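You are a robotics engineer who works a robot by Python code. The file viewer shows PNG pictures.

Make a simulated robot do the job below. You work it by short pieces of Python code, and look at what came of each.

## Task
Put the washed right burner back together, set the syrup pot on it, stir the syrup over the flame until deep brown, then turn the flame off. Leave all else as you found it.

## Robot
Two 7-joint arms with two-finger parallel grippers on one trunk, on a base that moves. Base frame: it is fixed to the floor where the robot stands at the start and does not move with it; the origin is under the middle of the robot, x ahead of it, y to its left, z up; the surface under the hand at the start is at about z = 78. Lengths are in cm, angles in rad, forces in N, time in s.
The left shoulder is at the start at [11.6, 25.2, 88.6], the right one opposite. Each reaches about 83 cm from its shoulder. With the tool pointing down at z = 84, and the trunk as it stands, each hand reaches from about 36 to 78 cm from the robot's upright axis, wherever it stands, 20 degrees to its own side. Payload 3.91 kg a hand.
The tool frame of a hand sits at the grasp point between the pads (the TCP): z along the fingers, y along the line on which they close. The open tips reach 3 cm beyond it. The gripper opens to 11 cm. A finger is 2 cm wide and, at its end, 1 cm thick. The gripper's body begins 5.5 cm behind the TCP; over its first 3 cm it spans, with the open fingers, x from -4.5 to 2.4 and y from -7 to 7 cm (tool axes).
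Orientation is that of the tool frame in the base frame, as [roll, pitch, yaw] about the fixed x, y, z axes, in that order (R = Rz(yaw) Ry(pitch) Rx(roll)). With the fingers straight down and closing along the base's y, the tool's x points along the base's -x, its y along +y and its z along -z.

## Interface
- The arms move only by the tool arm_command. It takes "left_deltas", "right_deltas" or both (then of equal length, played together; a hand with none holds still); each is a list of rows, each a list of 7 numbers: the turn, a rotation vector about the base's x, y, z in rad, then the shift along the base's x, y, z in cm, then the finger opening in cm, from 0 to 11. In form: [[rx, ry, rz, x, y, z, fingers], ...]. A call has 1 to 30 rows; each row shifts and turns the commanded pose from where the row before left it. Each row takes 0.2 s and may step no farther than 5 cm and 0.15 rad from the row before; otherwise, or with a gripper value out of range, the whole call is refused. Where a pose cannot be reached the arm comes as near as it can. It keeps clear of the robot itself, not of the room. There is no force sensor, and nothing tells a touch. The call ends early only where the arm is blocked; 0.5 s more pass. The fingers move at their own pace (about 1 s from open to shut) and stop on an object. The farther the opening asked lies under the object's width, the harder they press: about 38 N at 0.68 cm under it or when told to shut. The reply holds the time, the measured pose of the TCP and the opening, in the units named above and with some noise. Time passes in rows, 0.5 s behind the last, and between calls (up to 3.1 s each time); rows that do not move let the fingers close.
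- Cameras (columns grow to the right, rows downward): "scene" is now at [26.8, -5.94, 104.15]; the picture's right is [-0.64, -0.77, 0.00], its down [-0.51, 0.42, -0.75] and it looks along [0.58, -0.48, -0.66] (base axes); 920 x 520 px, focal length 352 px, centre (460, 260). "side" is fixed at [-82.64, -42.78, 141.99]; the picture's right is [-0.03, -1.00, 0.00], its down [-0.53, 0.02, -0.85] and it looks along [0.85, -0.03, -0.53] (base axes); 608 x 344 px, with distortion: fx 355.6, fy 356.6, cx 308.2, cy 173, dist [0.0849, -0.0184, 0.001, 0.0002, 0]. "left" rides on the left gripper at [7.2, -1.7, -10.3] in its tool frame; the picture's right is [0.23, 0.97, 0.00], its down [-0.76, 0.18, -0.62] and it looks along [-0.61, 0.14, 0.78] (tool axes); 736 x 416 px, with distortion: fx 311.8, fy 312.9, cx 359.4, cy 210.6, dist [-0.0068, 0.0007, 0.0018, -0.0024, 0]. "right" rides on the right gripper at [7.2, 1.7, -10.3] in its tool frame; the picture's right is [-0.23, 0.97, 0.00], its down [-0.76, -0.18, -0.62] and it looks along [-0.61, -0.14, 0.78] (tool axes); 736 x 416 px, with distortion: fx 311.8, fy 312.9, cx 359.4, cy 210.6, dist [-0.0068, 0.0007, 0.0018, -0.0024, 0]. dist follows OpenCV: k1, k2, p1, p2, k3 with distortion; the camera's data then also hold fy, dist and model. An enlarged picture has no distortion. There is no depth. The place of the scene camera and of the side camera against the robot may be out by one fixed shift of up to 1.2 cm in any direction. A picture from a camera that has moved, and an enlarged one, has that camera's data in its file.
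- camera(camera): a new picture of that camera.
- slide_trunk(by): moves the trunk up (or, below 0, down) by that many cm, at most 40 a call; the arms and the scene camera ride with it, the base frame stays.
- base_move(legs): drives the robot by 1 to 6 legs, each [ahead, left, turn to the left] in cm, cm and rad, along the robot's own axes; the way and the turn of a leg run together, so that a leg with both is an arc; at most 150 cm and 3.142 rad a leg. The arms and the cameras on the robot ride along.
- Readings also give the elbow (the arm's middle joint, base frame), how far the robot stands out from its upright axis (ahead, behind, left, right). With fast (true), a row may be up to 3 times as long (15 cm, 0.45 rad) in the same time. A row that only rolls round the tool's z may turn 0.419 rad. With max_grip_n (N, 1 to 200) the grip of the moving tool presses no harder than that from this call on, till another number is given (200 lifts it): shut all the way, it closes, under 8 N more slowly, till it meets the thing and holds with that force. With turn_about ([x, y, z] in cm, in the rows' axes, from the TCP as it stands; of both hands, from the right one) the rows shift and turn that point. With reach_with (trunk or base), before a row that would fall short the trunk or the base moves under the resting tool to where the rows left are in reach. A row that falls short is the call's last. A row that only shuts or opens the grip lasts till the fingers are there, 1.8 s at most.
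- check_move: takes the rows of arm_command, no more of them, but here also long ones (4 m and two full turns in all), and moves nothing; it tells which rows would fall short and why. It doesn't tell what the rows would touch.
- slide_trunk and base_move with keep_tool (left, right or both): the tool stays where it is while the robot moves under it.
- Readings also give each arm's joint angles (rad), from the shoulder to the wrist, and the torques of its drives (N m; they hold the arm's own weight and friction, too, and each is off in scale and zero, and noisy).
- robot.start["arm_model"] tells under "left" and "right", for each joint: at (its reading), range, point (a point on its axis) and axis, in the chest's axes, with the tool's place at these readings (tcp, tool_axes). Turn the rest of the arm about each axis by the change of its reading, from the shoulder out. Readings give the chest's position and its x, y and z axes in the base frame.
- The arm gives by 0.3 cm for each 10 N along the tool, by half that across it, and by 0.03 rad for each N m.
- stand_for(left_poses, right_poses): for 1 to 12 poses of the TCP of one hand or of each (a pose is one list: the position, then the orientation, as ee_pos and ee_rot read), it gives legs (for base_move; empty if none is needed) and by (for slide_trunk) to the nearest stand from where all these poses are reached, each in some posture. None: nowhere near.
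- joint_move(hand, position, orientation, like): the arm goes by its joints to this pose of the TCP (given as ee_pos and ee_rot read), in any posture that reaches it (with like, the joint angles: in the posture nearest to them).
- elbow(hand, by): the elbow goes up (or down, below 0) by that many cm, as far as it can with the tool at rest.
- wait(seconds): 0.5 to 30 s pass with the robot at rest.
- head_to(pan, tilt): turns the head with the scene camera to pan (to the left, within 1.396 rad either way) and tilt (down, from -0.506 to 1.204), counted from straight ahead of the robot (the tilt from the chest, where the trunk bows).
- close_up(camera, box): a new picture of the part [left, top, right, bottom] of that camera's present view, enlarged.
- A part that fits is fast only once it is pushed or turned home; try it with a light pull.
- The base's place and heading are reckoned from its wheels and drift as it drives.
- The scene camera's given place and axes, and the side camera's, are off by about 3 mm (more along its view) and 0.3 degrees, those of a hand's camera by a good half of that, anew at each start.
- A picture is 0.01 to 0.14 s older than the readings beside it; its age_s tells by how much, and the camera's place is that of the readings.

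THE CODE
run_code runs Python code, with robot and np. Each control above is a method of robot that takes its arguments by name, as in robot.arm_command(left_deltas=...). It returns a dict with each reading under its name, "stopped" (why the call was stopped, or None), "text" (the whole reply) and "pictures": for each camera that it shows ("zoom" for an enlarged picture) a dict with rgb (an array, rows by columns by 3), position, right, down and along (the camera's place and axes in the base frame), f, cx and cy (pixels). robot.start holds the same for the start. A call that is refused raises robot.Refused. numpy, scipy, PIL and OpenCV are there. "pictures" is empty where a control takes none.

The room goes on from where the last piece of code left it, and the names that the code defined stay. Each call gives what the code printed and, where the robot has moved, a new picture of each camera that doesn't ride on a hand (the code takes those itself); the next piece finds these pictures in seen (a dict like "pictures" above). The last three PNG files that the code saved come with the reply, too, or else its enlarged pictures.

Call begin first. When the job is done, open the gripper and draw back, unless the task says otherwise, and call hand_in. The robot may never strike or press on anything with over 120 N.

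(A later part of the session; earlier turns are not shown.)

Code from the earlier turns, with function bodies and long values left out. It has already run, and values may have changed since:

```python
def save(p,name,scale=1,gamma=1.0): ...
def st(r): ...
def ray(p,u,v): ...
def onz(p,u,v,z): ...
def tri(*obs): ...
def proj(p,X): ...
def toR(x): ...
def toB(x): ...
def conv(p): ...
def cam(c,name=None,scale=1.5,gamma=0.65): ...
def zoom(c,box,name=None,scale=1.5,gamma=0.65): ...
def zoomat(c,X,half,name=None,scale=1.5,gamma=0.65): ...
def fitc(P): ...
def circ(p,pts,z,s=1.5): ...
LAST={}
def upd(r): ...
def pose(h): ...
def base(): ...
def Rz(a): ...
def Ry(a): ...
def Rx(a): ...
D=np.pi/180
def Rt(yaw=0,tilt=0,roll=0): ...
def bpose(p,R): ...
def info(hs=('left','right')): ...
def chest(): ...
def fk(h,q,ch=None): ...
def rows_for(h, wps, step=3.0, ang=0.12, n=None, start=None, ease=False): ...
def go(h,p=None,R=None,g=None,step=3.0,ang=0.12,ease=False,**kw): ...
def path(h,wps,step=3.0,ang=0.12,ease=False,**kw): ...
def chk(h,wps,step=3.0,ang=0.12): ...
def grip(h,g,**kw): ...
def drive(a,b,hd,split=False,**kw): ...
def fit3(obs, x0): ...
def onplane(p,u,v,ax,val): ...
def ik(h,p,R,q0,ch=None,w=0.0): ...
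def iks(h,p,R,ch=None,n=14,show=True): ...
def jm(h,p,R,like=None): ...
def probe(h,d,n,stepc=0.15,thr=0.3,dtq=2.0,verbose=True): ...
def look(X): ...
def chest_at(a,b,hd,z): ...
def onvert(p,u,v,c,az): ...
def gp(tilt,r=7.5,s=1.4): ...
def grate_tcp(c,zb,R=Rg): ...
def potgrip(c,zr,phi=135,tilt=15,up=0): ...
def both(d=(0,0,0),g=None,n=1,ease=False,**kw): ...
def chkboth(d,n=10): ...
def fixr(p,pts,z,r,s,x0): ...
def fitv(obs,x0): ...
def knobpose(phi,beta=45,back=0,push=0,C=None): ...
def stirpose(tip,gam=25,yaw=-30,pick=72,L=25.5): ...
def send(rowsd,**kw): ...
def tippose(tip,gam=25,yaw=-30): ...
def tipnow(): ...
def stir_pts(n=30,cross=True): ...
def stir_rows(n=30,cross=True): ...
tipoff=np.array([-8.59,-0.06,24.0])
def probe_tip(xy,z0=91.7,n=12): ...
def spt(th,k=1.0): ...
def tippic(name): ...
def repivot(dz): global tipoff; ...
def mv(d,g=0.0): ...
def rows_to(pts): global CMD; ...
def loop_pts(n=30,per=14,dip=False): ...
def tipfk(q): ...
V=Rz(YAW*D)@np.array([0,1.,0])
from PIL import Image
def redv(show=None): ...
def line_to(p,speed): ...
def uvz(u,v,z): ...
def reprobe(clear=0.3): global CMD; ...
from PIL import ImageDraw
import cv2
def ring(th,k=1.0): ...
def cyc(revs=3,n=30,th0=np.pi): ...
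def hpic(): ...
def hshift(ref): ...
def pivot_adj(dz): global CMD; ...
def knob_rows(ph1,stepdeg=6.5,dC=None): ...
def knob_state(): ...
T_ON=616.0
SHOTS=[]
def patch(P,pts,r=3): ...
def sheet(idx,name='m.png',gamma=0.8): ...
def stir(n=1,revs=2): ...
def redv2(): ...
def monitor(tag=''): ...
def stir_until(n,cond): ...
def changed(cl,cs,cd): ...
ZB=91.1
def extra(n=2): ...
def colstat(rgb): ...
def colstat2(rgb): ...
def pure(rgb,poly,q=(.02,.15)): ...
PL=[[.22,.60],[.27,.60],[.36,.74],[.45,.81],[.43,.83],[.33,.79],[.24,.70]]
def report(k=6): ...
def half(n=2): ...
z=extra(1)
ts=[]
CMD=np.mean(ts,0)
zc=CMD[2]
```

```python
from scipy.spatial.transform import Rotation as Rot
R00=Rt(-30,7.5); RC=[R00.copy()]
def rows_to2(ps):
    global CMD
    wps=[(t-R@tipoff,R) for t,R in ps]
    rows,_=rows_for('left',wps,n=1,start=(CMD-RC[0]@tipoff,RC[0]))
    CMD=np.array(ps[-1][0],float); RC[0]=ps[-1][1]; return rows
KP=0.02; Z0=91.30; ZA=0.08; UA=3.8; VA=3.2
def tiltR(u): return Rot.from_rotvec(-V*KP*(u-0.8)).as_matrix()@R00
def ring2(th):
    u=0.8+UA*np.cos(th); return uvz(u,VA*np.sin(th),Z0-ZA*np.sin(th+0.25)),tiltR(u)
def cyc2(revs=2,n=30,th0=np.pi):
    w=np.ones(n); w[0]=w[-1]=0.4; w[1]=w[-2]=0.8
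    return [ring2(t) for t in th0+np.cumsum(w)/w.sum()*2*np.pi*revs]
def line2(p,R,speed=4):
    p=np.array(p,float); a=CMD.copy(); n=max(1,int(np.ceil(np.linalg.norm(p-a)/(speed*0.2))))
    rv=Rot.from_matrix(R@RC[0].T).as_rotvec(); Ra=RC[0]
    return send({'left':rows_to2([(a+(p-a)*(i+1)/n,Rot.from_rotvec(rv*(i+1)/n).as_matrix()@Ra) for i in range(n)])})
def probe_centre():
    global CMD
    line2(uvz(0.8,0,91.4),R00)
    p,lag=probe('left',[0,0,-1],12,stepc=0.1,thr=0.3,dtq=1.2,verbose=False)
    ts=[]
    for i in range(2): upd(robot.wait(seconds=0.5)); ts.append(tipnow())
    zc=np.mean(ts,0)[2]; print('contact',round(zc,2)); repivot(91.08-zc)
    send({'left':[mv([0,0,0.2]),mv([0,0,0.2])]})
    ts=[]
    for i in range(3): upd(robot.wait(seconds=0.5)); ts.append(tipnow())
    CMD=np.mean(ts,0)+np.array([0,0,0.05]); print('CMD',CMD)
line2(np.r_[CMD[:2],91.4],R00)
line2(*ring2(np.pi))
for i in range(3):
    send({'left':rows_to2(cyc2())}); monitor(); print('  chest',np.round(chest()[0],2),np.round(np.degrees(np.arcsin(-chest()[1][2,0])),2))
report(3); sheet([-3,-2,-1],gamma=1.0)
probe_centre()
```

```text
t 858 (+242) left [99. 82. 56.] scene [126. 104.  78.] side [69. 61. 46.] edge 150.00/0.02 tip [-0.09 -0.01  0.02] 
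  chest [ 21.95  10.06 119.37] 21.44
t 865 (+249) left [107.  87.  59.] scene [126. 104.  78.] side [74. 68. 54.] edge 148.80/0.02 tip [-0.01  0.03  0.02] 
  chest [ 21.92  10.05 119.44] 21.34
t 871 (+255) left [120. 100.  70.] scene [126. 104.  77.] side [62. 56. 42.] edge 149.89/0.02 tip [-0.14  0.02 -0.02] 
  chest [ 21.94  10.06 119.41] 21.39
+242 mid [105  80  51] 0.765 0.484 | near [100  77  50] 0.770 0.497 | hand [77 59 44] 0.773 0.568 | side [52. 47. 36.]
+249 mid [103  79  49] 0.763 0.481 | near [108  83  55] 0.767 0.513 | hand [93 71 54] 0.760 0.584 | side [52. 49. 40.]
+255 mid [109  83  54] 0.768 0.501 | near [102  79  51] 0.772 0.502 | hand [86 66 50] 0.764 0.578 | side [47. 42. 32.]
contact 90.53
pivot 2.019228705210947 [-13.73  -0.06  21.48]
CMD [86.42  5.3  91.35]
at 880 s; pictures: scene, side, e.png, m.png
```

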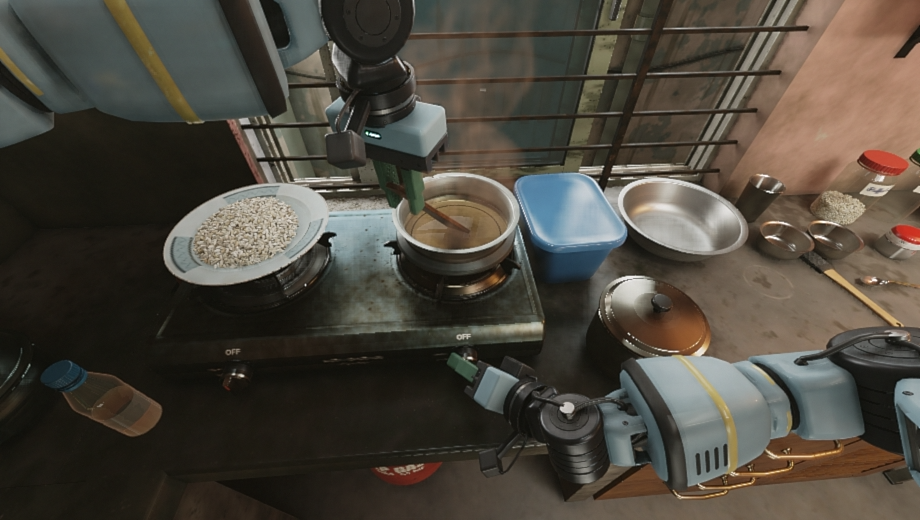

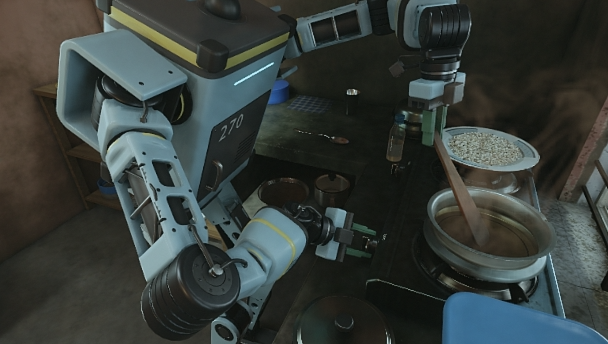

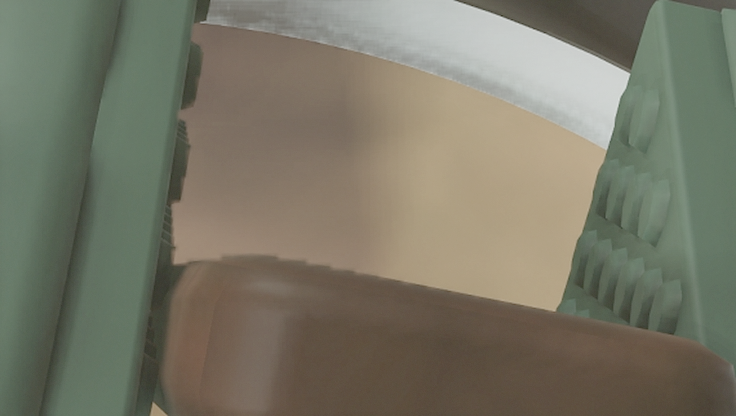

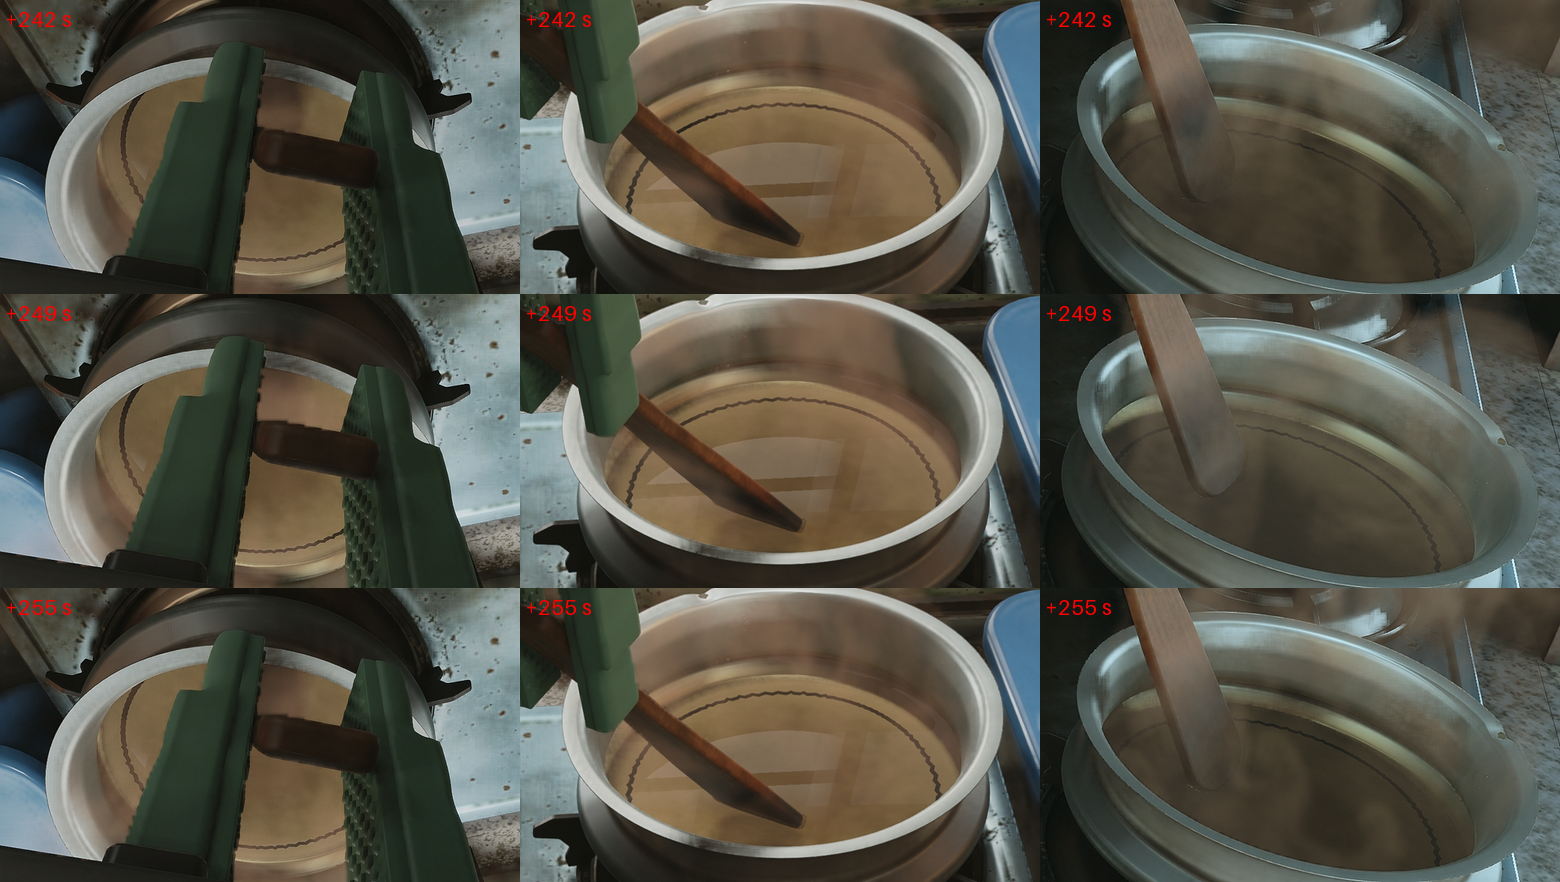

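```python
def lin(a): return (a/255.)**2.2
def unmix(rgb,poly):
    H,W=rgb.shape[:2]; a=lin(cv2.GaussianBlur(rgb,(0,0),1.5).astype(float))
    m=np.zeros((H,W),np.uint8); cv2.fillPoly(m,[(np.array(poly)*[W,H]).astype(np.int32)],1); a=a[m>0]
    o=np.argsort(a[:,2]); n=len(o); lo=a[o[int(.02*n):int(.3*n)]]
    return lo.mean(0)
PM=[[.44,.44],[.68,.44],[.72,.6],[.68,.74],[.58,.76],[.46,.60]]
PE=[[.70,.45],[.78,.55],[.78,.70],[.70,.78],[.66,.76],[.72,.6]]
print('t   R G B (lin x1000)   R-kB  G-kB')
for t,L_,S_,D_ in SHOTS:
    if t-T_ON<95 and t-T_ON>30: continue
    c=unmix(S_,PM)*1000; H,W=S_.shape[:2]
    rim=lin(np.median(S_[int(.40*H):int(.5*H),int(.0*W):int(.03*W)].reshape(-1,3),0))*1000
    print('+%3.0f'%(t-T_ON),c.round(1),' R-2.6B %.1f  G-1.55B %.1f'%(c[0]-2.6*(c[2]-4),c[1]-1.55*(c[2]-4)))
idx=[i for i,s in enumerate(SHOTS) if 135<s[0]-T_ON<214]
tiles=[]
for i in idx:
    im=Image.fromarray(SHOTS[i][2]).crop((120,60,820,500)).resize((350,220),Image.LANCZOS); ImageDraw.Draw(im).text((5,5),'+%.0f'%(SHOTS[i][0]-T_ON),fill=(255,0,0),font_size=20); tiles.append(np.array(im))
while len(tiles)%4: tiles.append(np.zeros_like(tiles[0]))
Image.fromarray(np.vstack([np.hstack(tiles[i:i+4]) for i in range(0,len(tiles),4)])).save('m.png')
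A0=zoom('scene',[400,185,510,247],'a0.png',1.5,1.0)
print(LAST['text'][:1500])
```

```text
t   R G B (lin x1000)   R-kB  G-kB
+  7 [144.2 118.1  81.7]  R-2.6B -57.9  G-1.55B -2.3
+ 13 [149.   77.8  26.1]  R-2.6B 91.4  G-1.55B 43.5
+ 20 [131.6  64.4  21.3]  R-2.6B 86.5  G-1.55B 37.5
+ 27 [133.  102.7  67.2]  R-2.6B -31.4  G-1.55B 4.7
+100 [176.1 115.7  70.2]  R-2.6B 3.9  G-1.55B 13.0
+106 [170.3  87.3  33.9]  R-2.6B 92.6  G-1.55B 40.9
+113 [174.3 115.6  70.9]  R-2.6B 0.2  G-1.55B 11.9
+120 [165.2 109.7  66.8]  R-2.6B 1.9  G-1.55B 12.3
+126 [195.1 125.1  76.1]  R-2.6B 7.5  G-1.55B 13.3
+133 [183.8 115.9  69.8]  R-2.6B 12.7  G-1.55B 13.9
+139 [162.9 104.5  62.2]  R-2.6B 11.7  G-1.55B 14.3
+146 [137.2  79.1  43.4]  R-2.6B 34.9  G-1.55B 18.1
+152 [118.5  61.4  31.6]  R-2.6B 46.8  G-1.55B 18.7
+158 [111.7  51.9  24.8]  R-2.6B 57.7  G-1.55B 19.7
+165 [105.4  46.5  21.9]  R-2.6B 58.9  G-1.55B 18.8
+172 [148.2  72.7  26.9]  R-2.6B 88.5  G-1.55B 37.2
+178 [69.6 24.4 10.6]  R-2.6B 52.5  G-1.55B 14.2
+185 [102.9  40.1  18.5]  R-2.6B 65.2  G-1.55B 17.6
+191 [88.2 31.4 14.4]  R-2.6B 61.1  G-1.55B 15.2
+198 [57.7 18.3  8.3]  R-2.6B 46.5  G-1.55B 11.6
+201 [73.  25.5 12. ]  R-2.6B 52.2  G-1.55B 13.1
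+205 [45.8 12.7  5.8]  R-2.6B 41.2  G-1.55B 9.9
+208 [48.8 13.3  6.1]  R-2.6B 43.4  G-1.55B 10.1
+212 [146.9  85.5  32.1]  R-2.6B 73.9  G-1.55B 42.0
+216 [149.4  88.3  35.1]  R-2.6B 68.6  G-1.55B 40.1
+220 [165.   96.4  40.8]  R-2.6B 69.2  G-1.55B 39.3
+230 [177.5  93.9  43. ]  R-2.6B 76.1  G-1.55B 33.5
+231 [100.3  44.5  20.9]  R-2.6B 56.4  G-1.55B 18.4
+233 [138.6  80.3  32.9]  R-2.6B 63.4  G-1.55B 35.4
+242 [161.1  93.   38.9]  R-2.6B 70.2  G-1.55B 38.8
+249 [153.9  88.9  36.7]  R-2.6B 68.8  G-1.55B 38.1
+255 [172.3 100.5  43.3]  R-2.6B 70.2  G-1.55B 39.6
t: 880.4
left_ee_pos: [-16.58, -71.71, 110.9]
left_ee_rot: [-3.141, 0.125, 0.634]
left_gripper_width: 2.04
left_joint angles: [2.244, 0.295, -1.663, 1.459, 1.78, -1.499, 0.641]
left_joint torques: [19.96, 1.64, 9.44, -2.21, -0.03, 0.1, 0.02]
left_elbow: [15.98, -67.41, 127.89]
right_ee_pos: [-19.82, -58.63, 83.45]
right_ee_rot: [2.167, 0.511, 0.544]
right_gripper_width: 4.25
right_joint angles: [1.4, 0.654, -1.874, 2.089, -0.286, -0.911, 2.517]
right_joint torques: [12.46, 3.07, 6.26, 2.52, -0.25, -0.69, 0.07]
right_elbow: [-49.49, -29.89, 103.13]
trunk travel left (down, up): [-44.4, 7.0]
robot x, y, heading: [1.71, -21.23, -1.995]
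stands out: [57.6, 28.0, 38.8, 50.2]
chest position: [0.43, -24.13, 119.41]
chest axes: [[-0.3816, -0.8493, -0.3647], [0.9122, -0.4097, -0.0005], [-0.149, -0.3329, 0.9311]]
head pan, tilt: [-0.073, 0.82]
at 880 s; pictures: m.png, a0.png
```

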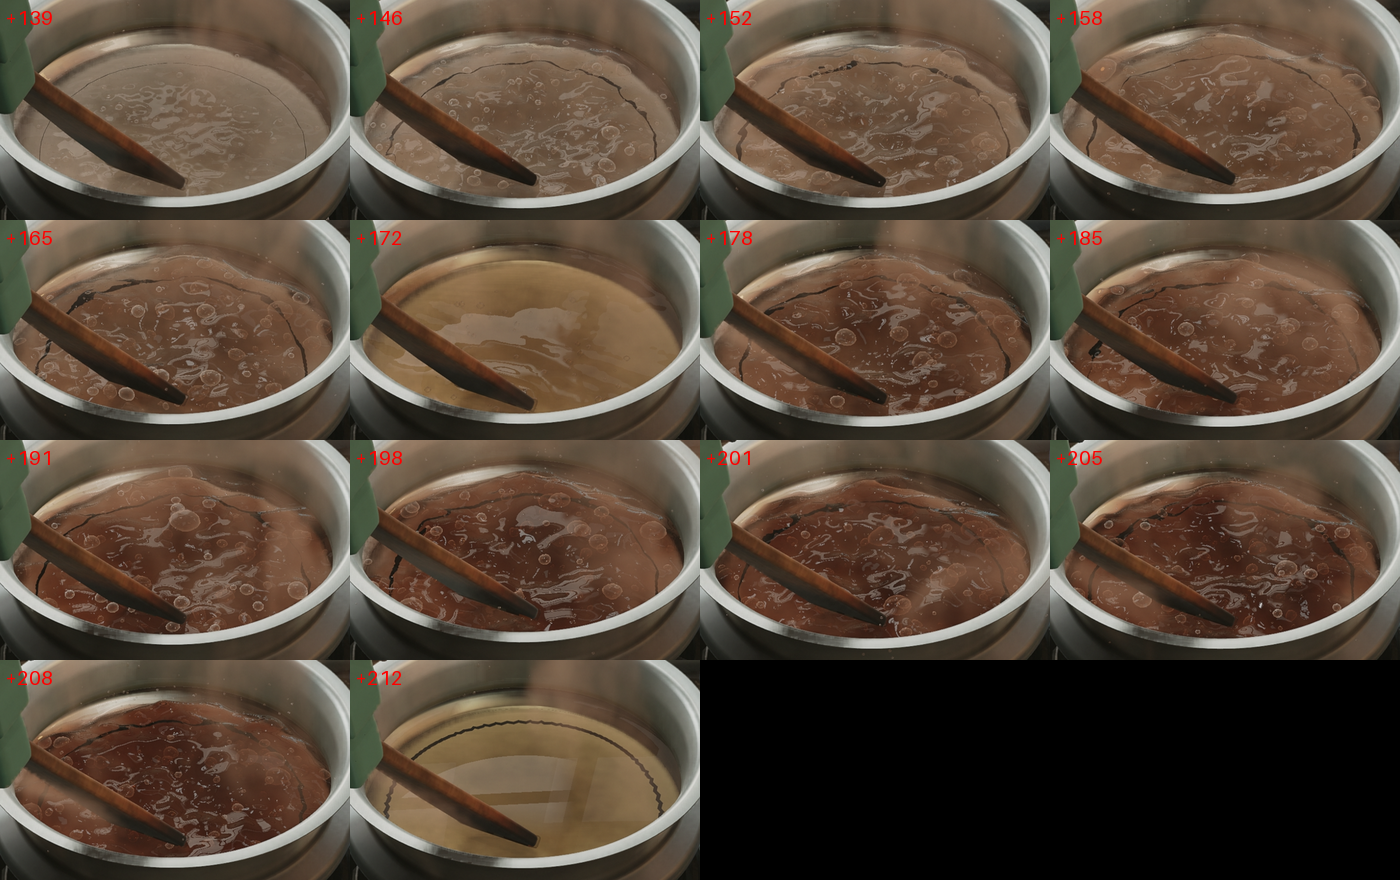

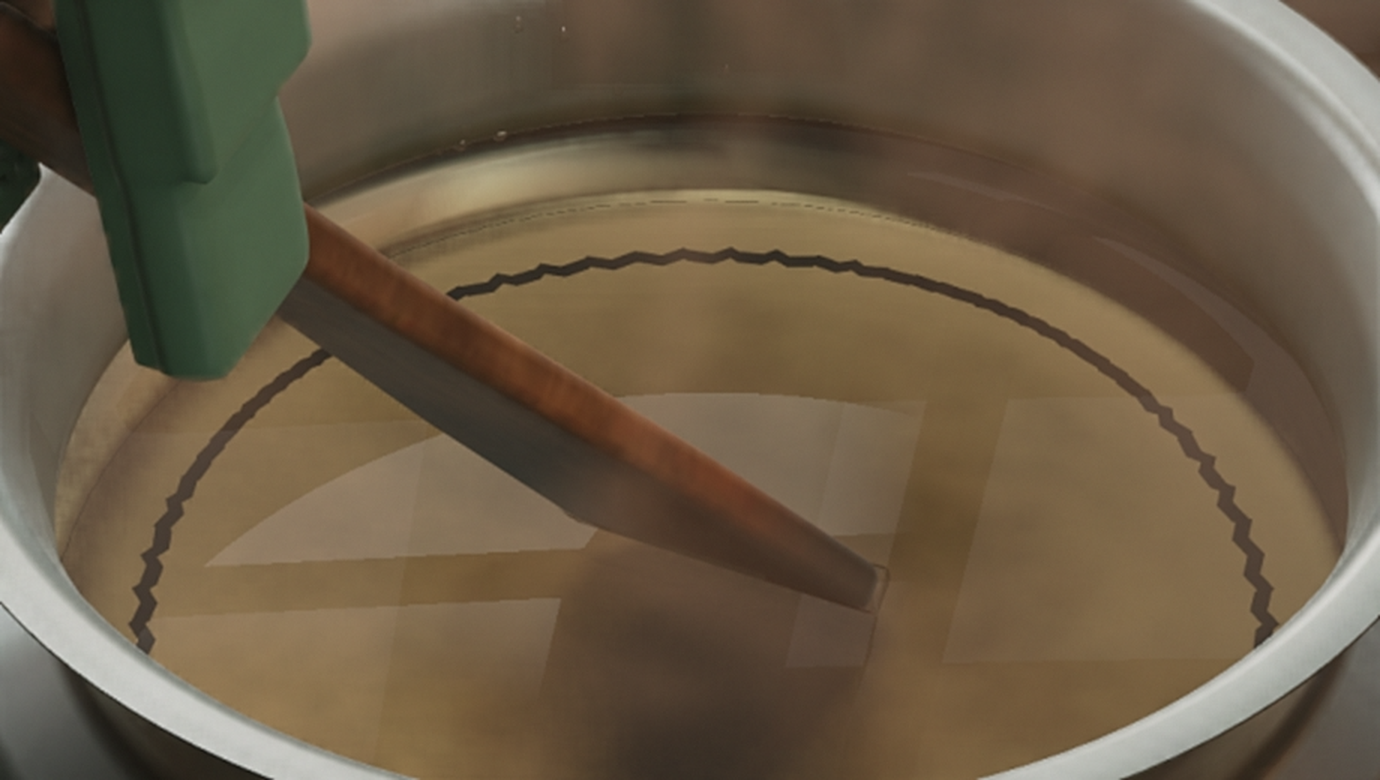

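```python
tiles=[]
zc=CMD[2]; xy=CMD[:2].copy()
for z_ in (91.05,91.3,91.5,91.7,91.9,92.1):
    line2(np.r_[xy,z_],R00,2); upd(robot.wait(seconds=1.0))
    z=zoomat('scene',np.r_[xy,91.5]+np.array([-0.7,0,0]),26)
    im=Image.fromarray((255*(z['rgb']/255.)**0.7).astype(np.uint8)).resize((690,390))
    ImageDraw.Draw(im).text((5,5),'above bottom %.2f'%(tipnow()[2]-91.08),fill=(255,0,0),font_size=22); tiles.append(np.array(im))
Image.fromarray(np.vstack([np.hstack(tiles[0:2]),np.hstack(tiles[2:4]),np.hstack(tiles[4:6])])).save('m.png')
ic=[i for i,s in enumerate(SHOTS) if abs(s[0]-T_ON-27)<2][0]; ia=[i for i,s in enumerate(SHOTS) if abs(s[0]-T_ON-249)<2][0]
Image.fromarray(np.vstack([np.hstack([SHOTS[ic][2],SHOTS[ia][2]]),np.hstack([cv2.resize((255*(SHOTS[i][3]/255.)**0.6).astype(np.uint8),(920,520)) for i in (ic,ia)])])).save('c.png')
```

```text
at 890 s; pictures: scene, side, m.png, c.png
```

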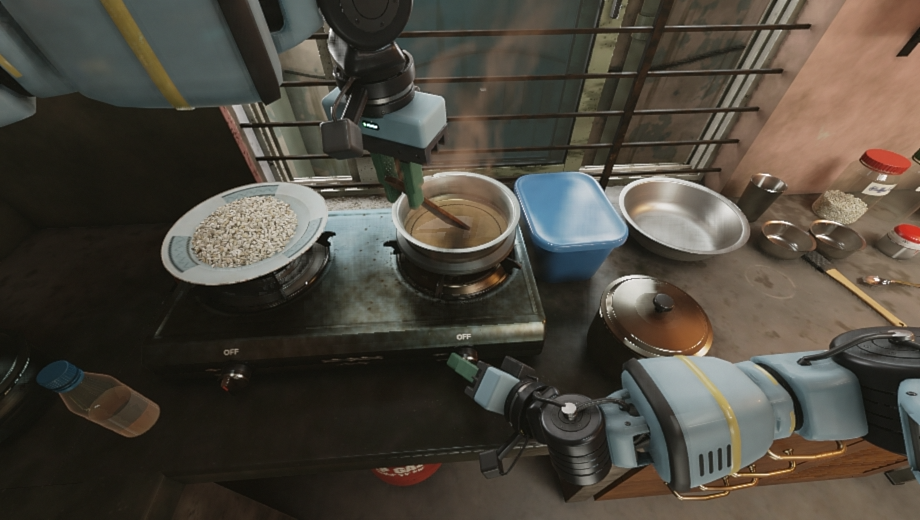

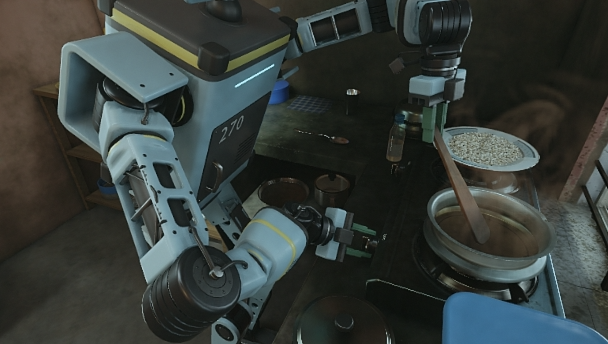

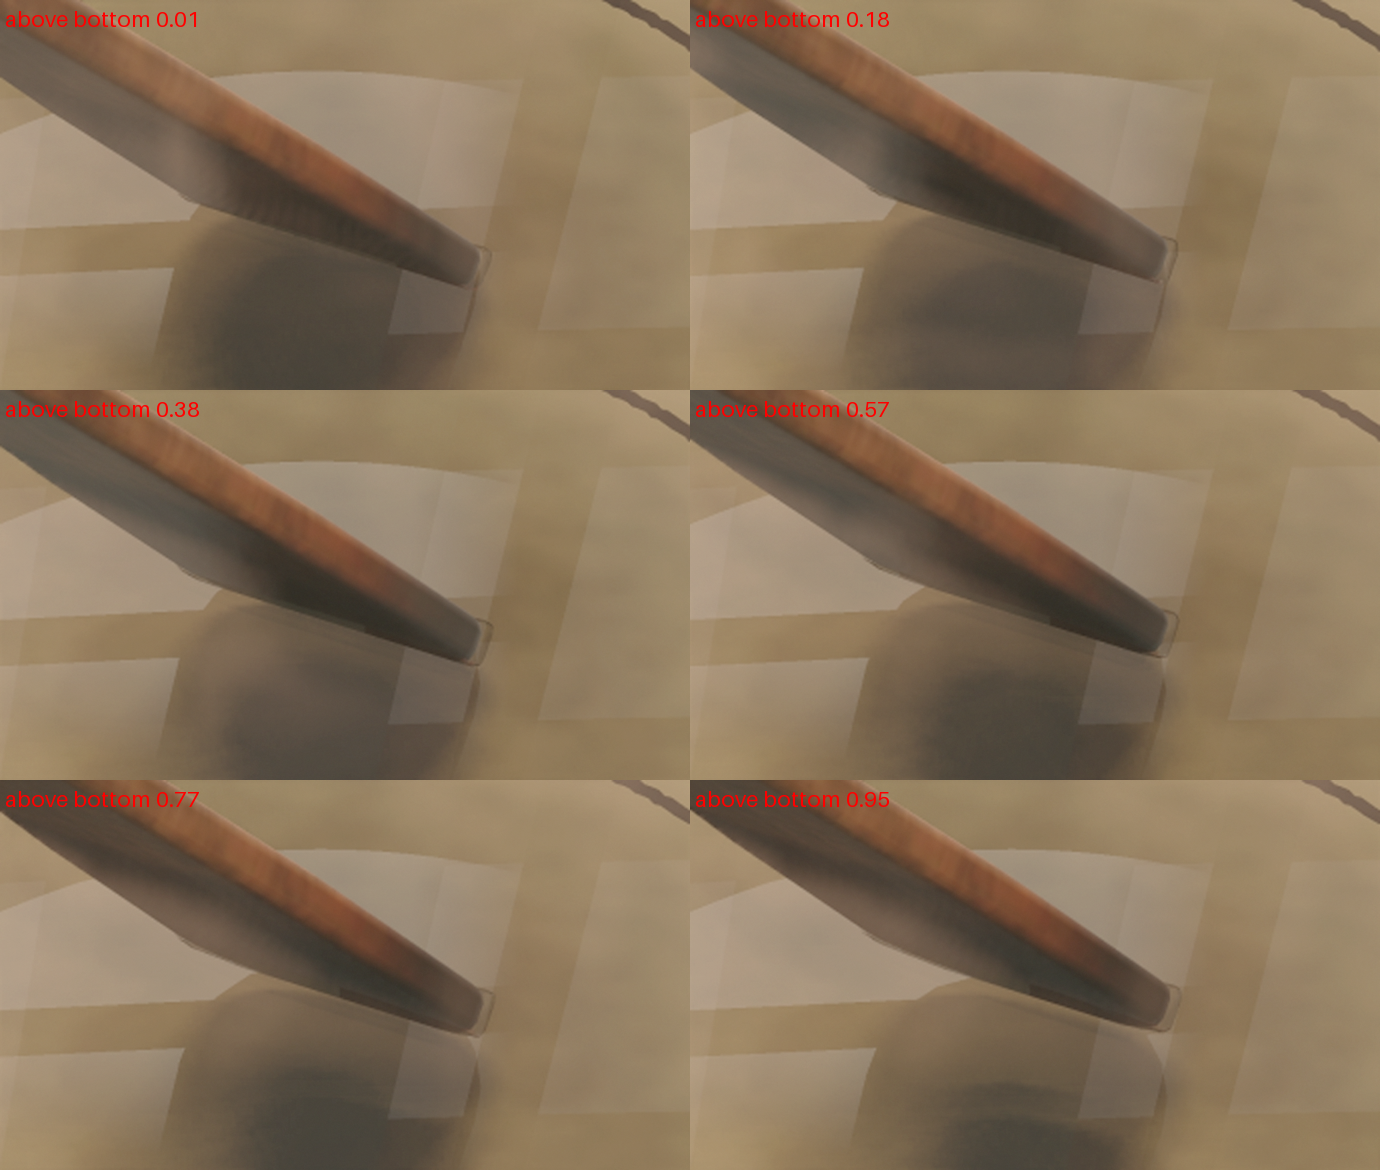

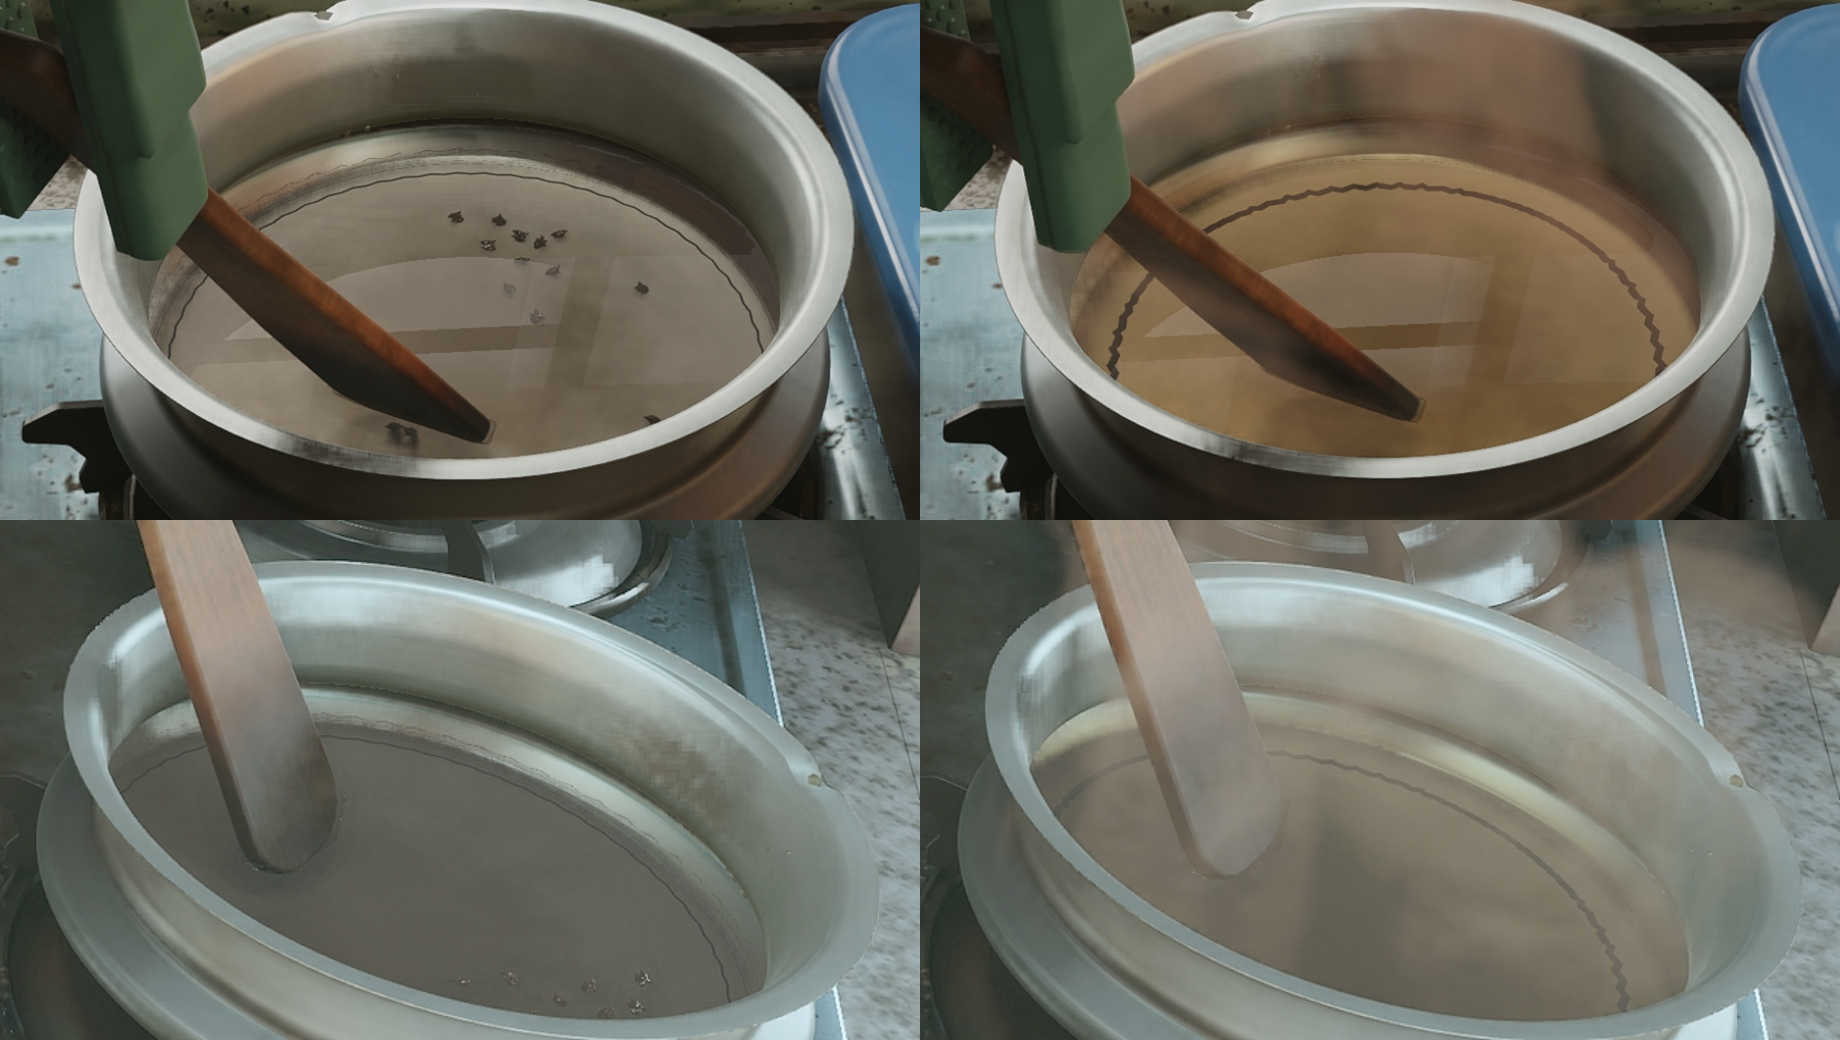

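```python
TILT=[7.5]
def repivot(dz):
    global tipoff
    ang=dz/(np.linalg.norm(tipoff)*np.sin(np.arctan2(-tipoff[0],tipoff[2])+TILT[0]*D))
    c,s=np.cos(ang),np.sin(ang); x,z=tipoff[0],tipoff[2]
    tipoff=np.array([x*c-z*s,tipoff[1],z*c+x*s]); print('pivot',round(ang/D,2),tipoff)
def pivot_deg(deg):
    global tipoff,CMD
    old=tipoff.copy(); c,s=np.cos(deg*D),np.sin(deg*D); x,z=tipoff[0],tipoff[2]
    tipoff=np.array([x*c-z*s,tipoff[1],z*c+x*s]); CMD=CMD+RC[0]@(tipoff-old)
def hedge(name=None):
    z=conv(robot.close_up(camera='left',box=[315,175,395,220])['pictures']['zoom'])
    g=np.log(cv2.GaussianBlur(z['rgb'].astype(np.float32)[...,1],(0,0),1.5)+5); H,W=g.shape; sc=W/80.
    xs=np.arange(int(28*sc),int(52*sc)); best=None
    for sl in (0.14,0.16,0.18,0.2):
        prof=np.zeros(H-60)
        for x in xs:
            o=int(round((x-xs.mean())*sl)); prof+=g[30+o:H-30+o,x]
        d=np.gradient(prof)/len(xs); i=d[100:].argmax()+100
        if best is None or d[i]>best[1]: best=(175+(i+30)/sc,d[i])
    if name: save(z,name,1.0,0.5)
    return best
def Acol(n=3):
    out=[]
    for i in range(n):
        z=zoom('scene',[380,175,530,260]); out.append(pure(z['rgb'],[[.50,.42],[.70,.44],[.76,.6],[.72,.76],[.60,.83],[.60,.72],[.48,.56]],(.02,.10)))
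        if i<n-1: upd(robot.wait(seconds=0.5))
    out=np.array(out); b=out[np.argmin(out[:,2]/out[:,0])]
    print('A colours',out.round().astype(int).tolist(),'best',b.round(1),'G/R %.3f B/R %.3f'%(b[1]/b[0],b[2]/b[0])); return b,z
TILT[0]=3.5; R00=Rt(-30,TILT[0])
line2(uvz(0.8,0,91.9),R00,1.0); line2(uvz(0.8,0,91.9),R00)
ZB=91.12
def ring2(th): return uvz(0.8+4.0*np.cos(th),3.3*np.sin(th),ZB+0.32-0.16*np.sin(th+0.25)),R00
line2(*ring2(np.pi)); upd(robot.wait(seconds=0.5)); print(tipnow(),CMD)
H0=hedge('h0.png'); print('handle edge',H0)
ALOG=[]; b,z=Acol(4); ALOG.append((74,b,z['rgb']))
info(['left','right'])
```

```text
[82.26  7.46 91.52] [82.38  7.55 91.48]
handle edge (np.float64(196.95652173913044), np.float64(0.11038566336912267))
A colours [[107, 83, 53], [107, 82, 52], [107, 83, 53], [107, 82, 52]] best [107.1  82.7  52.6] G/R 0.772 B/R 0.491
t 894.5 stopped None base 18.8 10.1 -0.7deg trunk [-44.4, 7.0] out [55.1, 28.0, 40.0, 50.3]
  left [ 69.36  15.   112.15] z [ 0.05 -0.03 -1.  ] y [0.5  0.86 0.  ] w 2.04 elb [ 54.92  43.28 128.99] 
     q [2.299, 0.339, -1.662, 1.543, 1.857, -1.564, 0.679] tq [19.21, 1.72, 9.56, -2.32, -0.02, 0.05, 0.03]
  right [61.66  5.33 83.45] z [ 0.7   0.52 -0.49] y [-0.01  0.69  0.72] w 4.25 elb [ 47.11 -33.87 103.13] 
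     q [1.41, 0.658, -1.873, 2.101, -0.279, -0.918, 2.51] tq [12.66, 2.9, 6.33, 2.65, -0.29, -0.71, -0.01]
at 895 s; pictures: scene, side, h0.png
```

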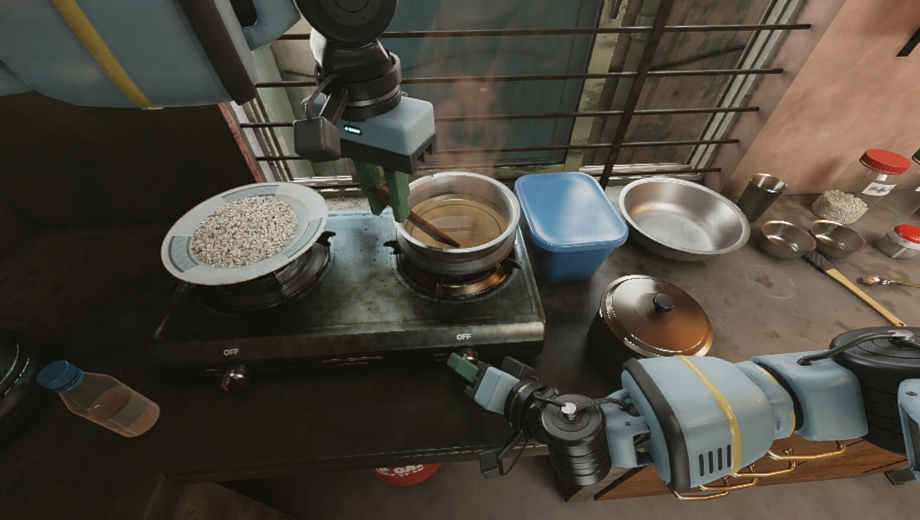

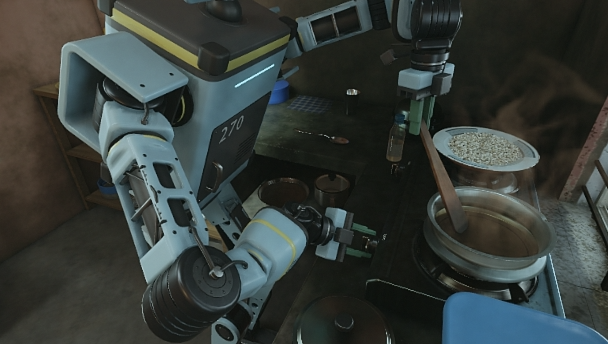

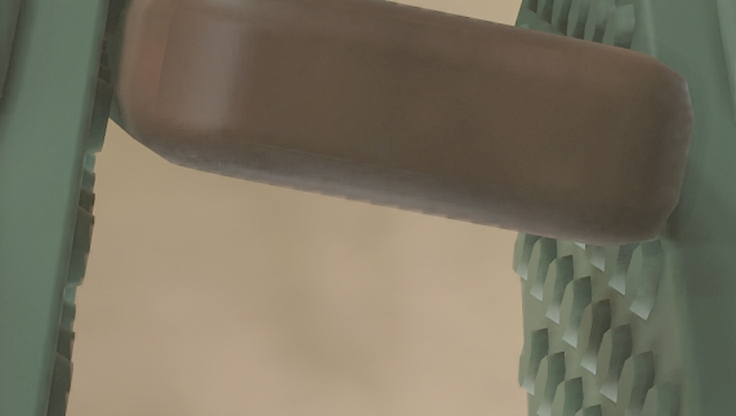

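```python
def mon2():
    t=LAST['t']; Sz=zoom('scene',[380,175,530,260]); Lz=zoom('left',[200,110,460,257]); Dz=zoom('side',[420,180,560,259])
    SHOTS.append((t,Lz['rgb'],Sz['rgb'],Dz['rgb'])); c=colstat2(Sz['rgb']); h=hedge()
    print('+%.0f'%(t-T_ON),c.round(),'G/R %.3f B/R %.3f'%(c[1]/c[0],c[2]/c[0]),'handle %.1f/%.2f'%h,np.round(tipnow()-CMD,2)); return c
def stir2(n=1,revs=2,rows=30):
    for i in range(n):
        r=send({'left':rows_to2(cyc2(revs,rows))}); c=mon2()
        if r.get('bad'): print('BAD'); break
    return c
def knob_to(ph):
    r=send({'left':rows_to2(cyc2(1,16)),'right':knob_rows(ph)}); print('knob',knob_state()); return mon2()
knob_to(44); T_ON2=LAST['t']
F0=zoom('right',[260,110,480,270],'f0.png',1.0,0.7)
stir2(2,1,16)
sheet([-3,-2,-1],gamma=1.0)
```

```text
knob (np.float64(44.0), array([-0.13,  0.06,  0.18]), array([17.3,  0. ,  6.4,  0. , -0.4, -2. , -0.1]))
+282 [79. 46. 32.] G/R 0.582 B/R 0.404 handle 195.5/0.05 [-0.   -0.15  0.07]
+286 [113.  83.  54.] G/R 0.732 B/R 0.482 handle 196.3/0.08 [-0.02 -0.03  0.09]
+290 [108.  79.  50.] G/R 0.730 B/R 0.463 handle 193.7/0.11 [ 0.03 -0.11  0.1 ]
at 906 s; pictures: scene, side, f0.png, m.png
```

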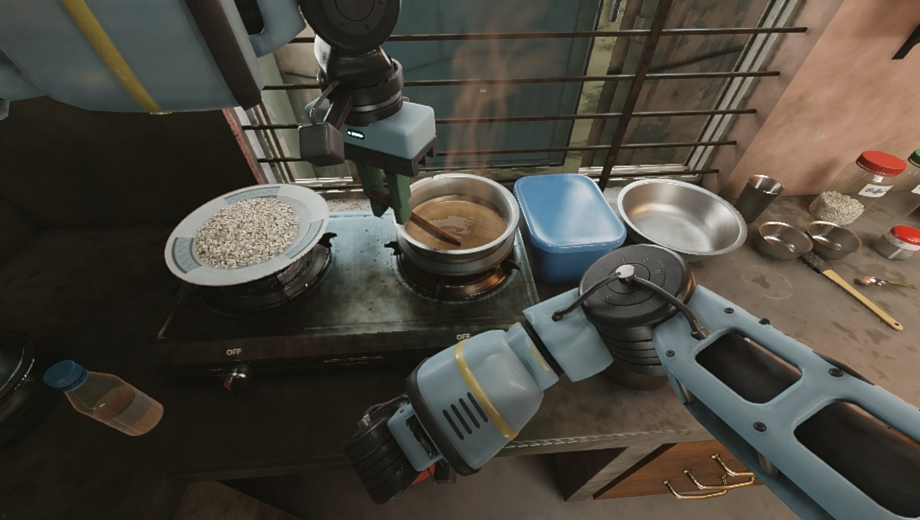

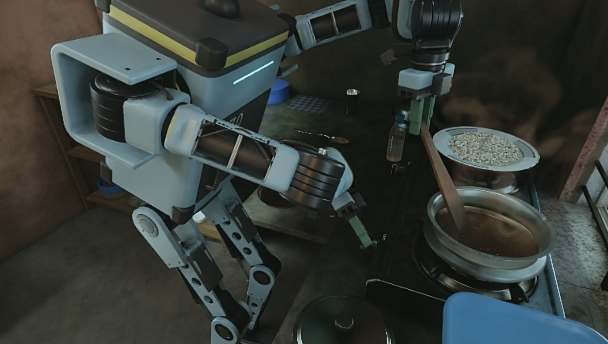

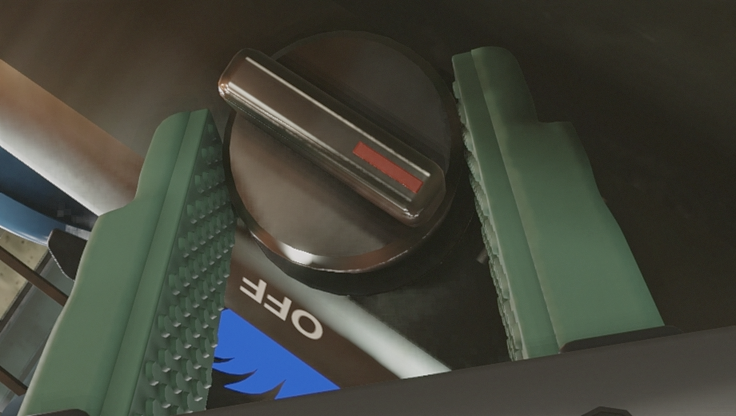

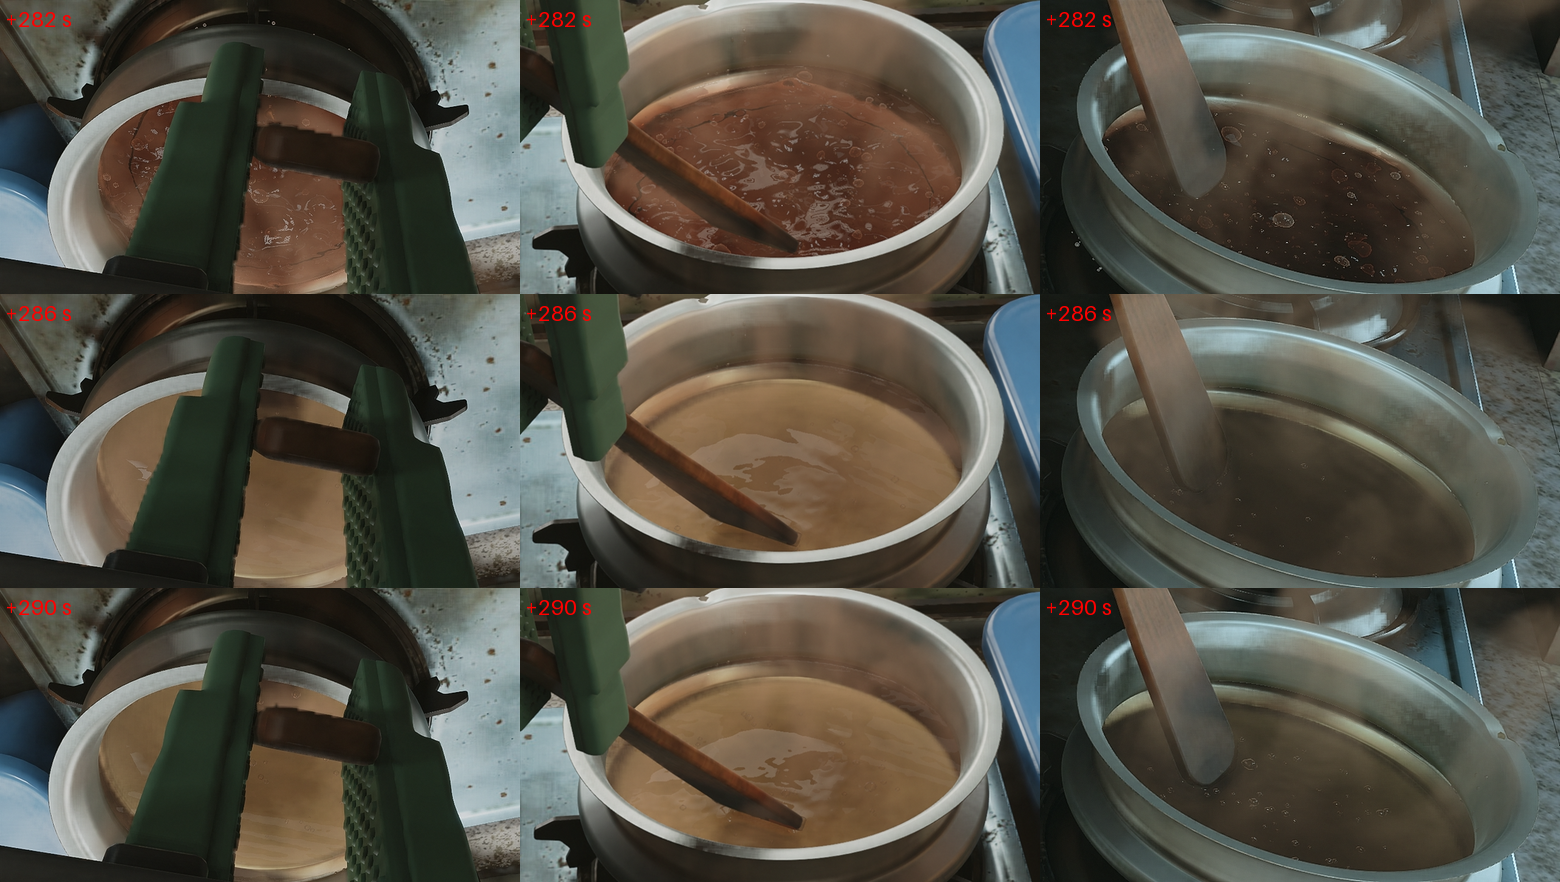

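```python
pivot_deg(0.8)
stir2(1,1,16)
upd(robot.wait(seconds=0.5)); mon2()
knob_to(-46.5); T_OFF2=LAST['t']; TB=74+(T_OFF2-T_ON2)
upd(robot.wait(seconds=1.5))
b,z=Acol(4); ALOG.append((TB,b,z['rgb'])); print('boil time',TB,'handle',hedge())
sheet([-3,-2,-1],gamma=1.0)
Image.fromarray(np.hstack([ALOG[-2][2],ALOG[-1][2]])).save('c.png')
```

```text
+293 [62. 35. 25.] G/R 0.571 B/R 0.406 handle 200.8/0.06 [-0.09 -0.16 -0.12]
+294 [63. 35. 25.] G/R 0.558 B/R 0.392 handle 193.2/0.05 [-0.07 -0.12 -0.14]
knob (np.float64(-45.9), array([-0.11,  0.03,  0.12]), array([13.4,  3.6,  6.9,  2.2, -0.5, -0.7, -0. ]))
+298 [104.  80.  50.] G/R 0.766 B/R 0.479 handle 193.3/0.08 [-0.12 -0.09  0.04]
A colours [[106, 82, 53], [113, 87, 58], [109, 84, 55], [108, 84, 55]] best [106.5  82.5  52.7] G/R 0.775 B/R 0.495
boil time 89.60000000000002 handle (np.float64(193.3695652173913), np.float64(0.06703596417181093))
at 917 s; pictures: scene, side, m.png, c.png
```

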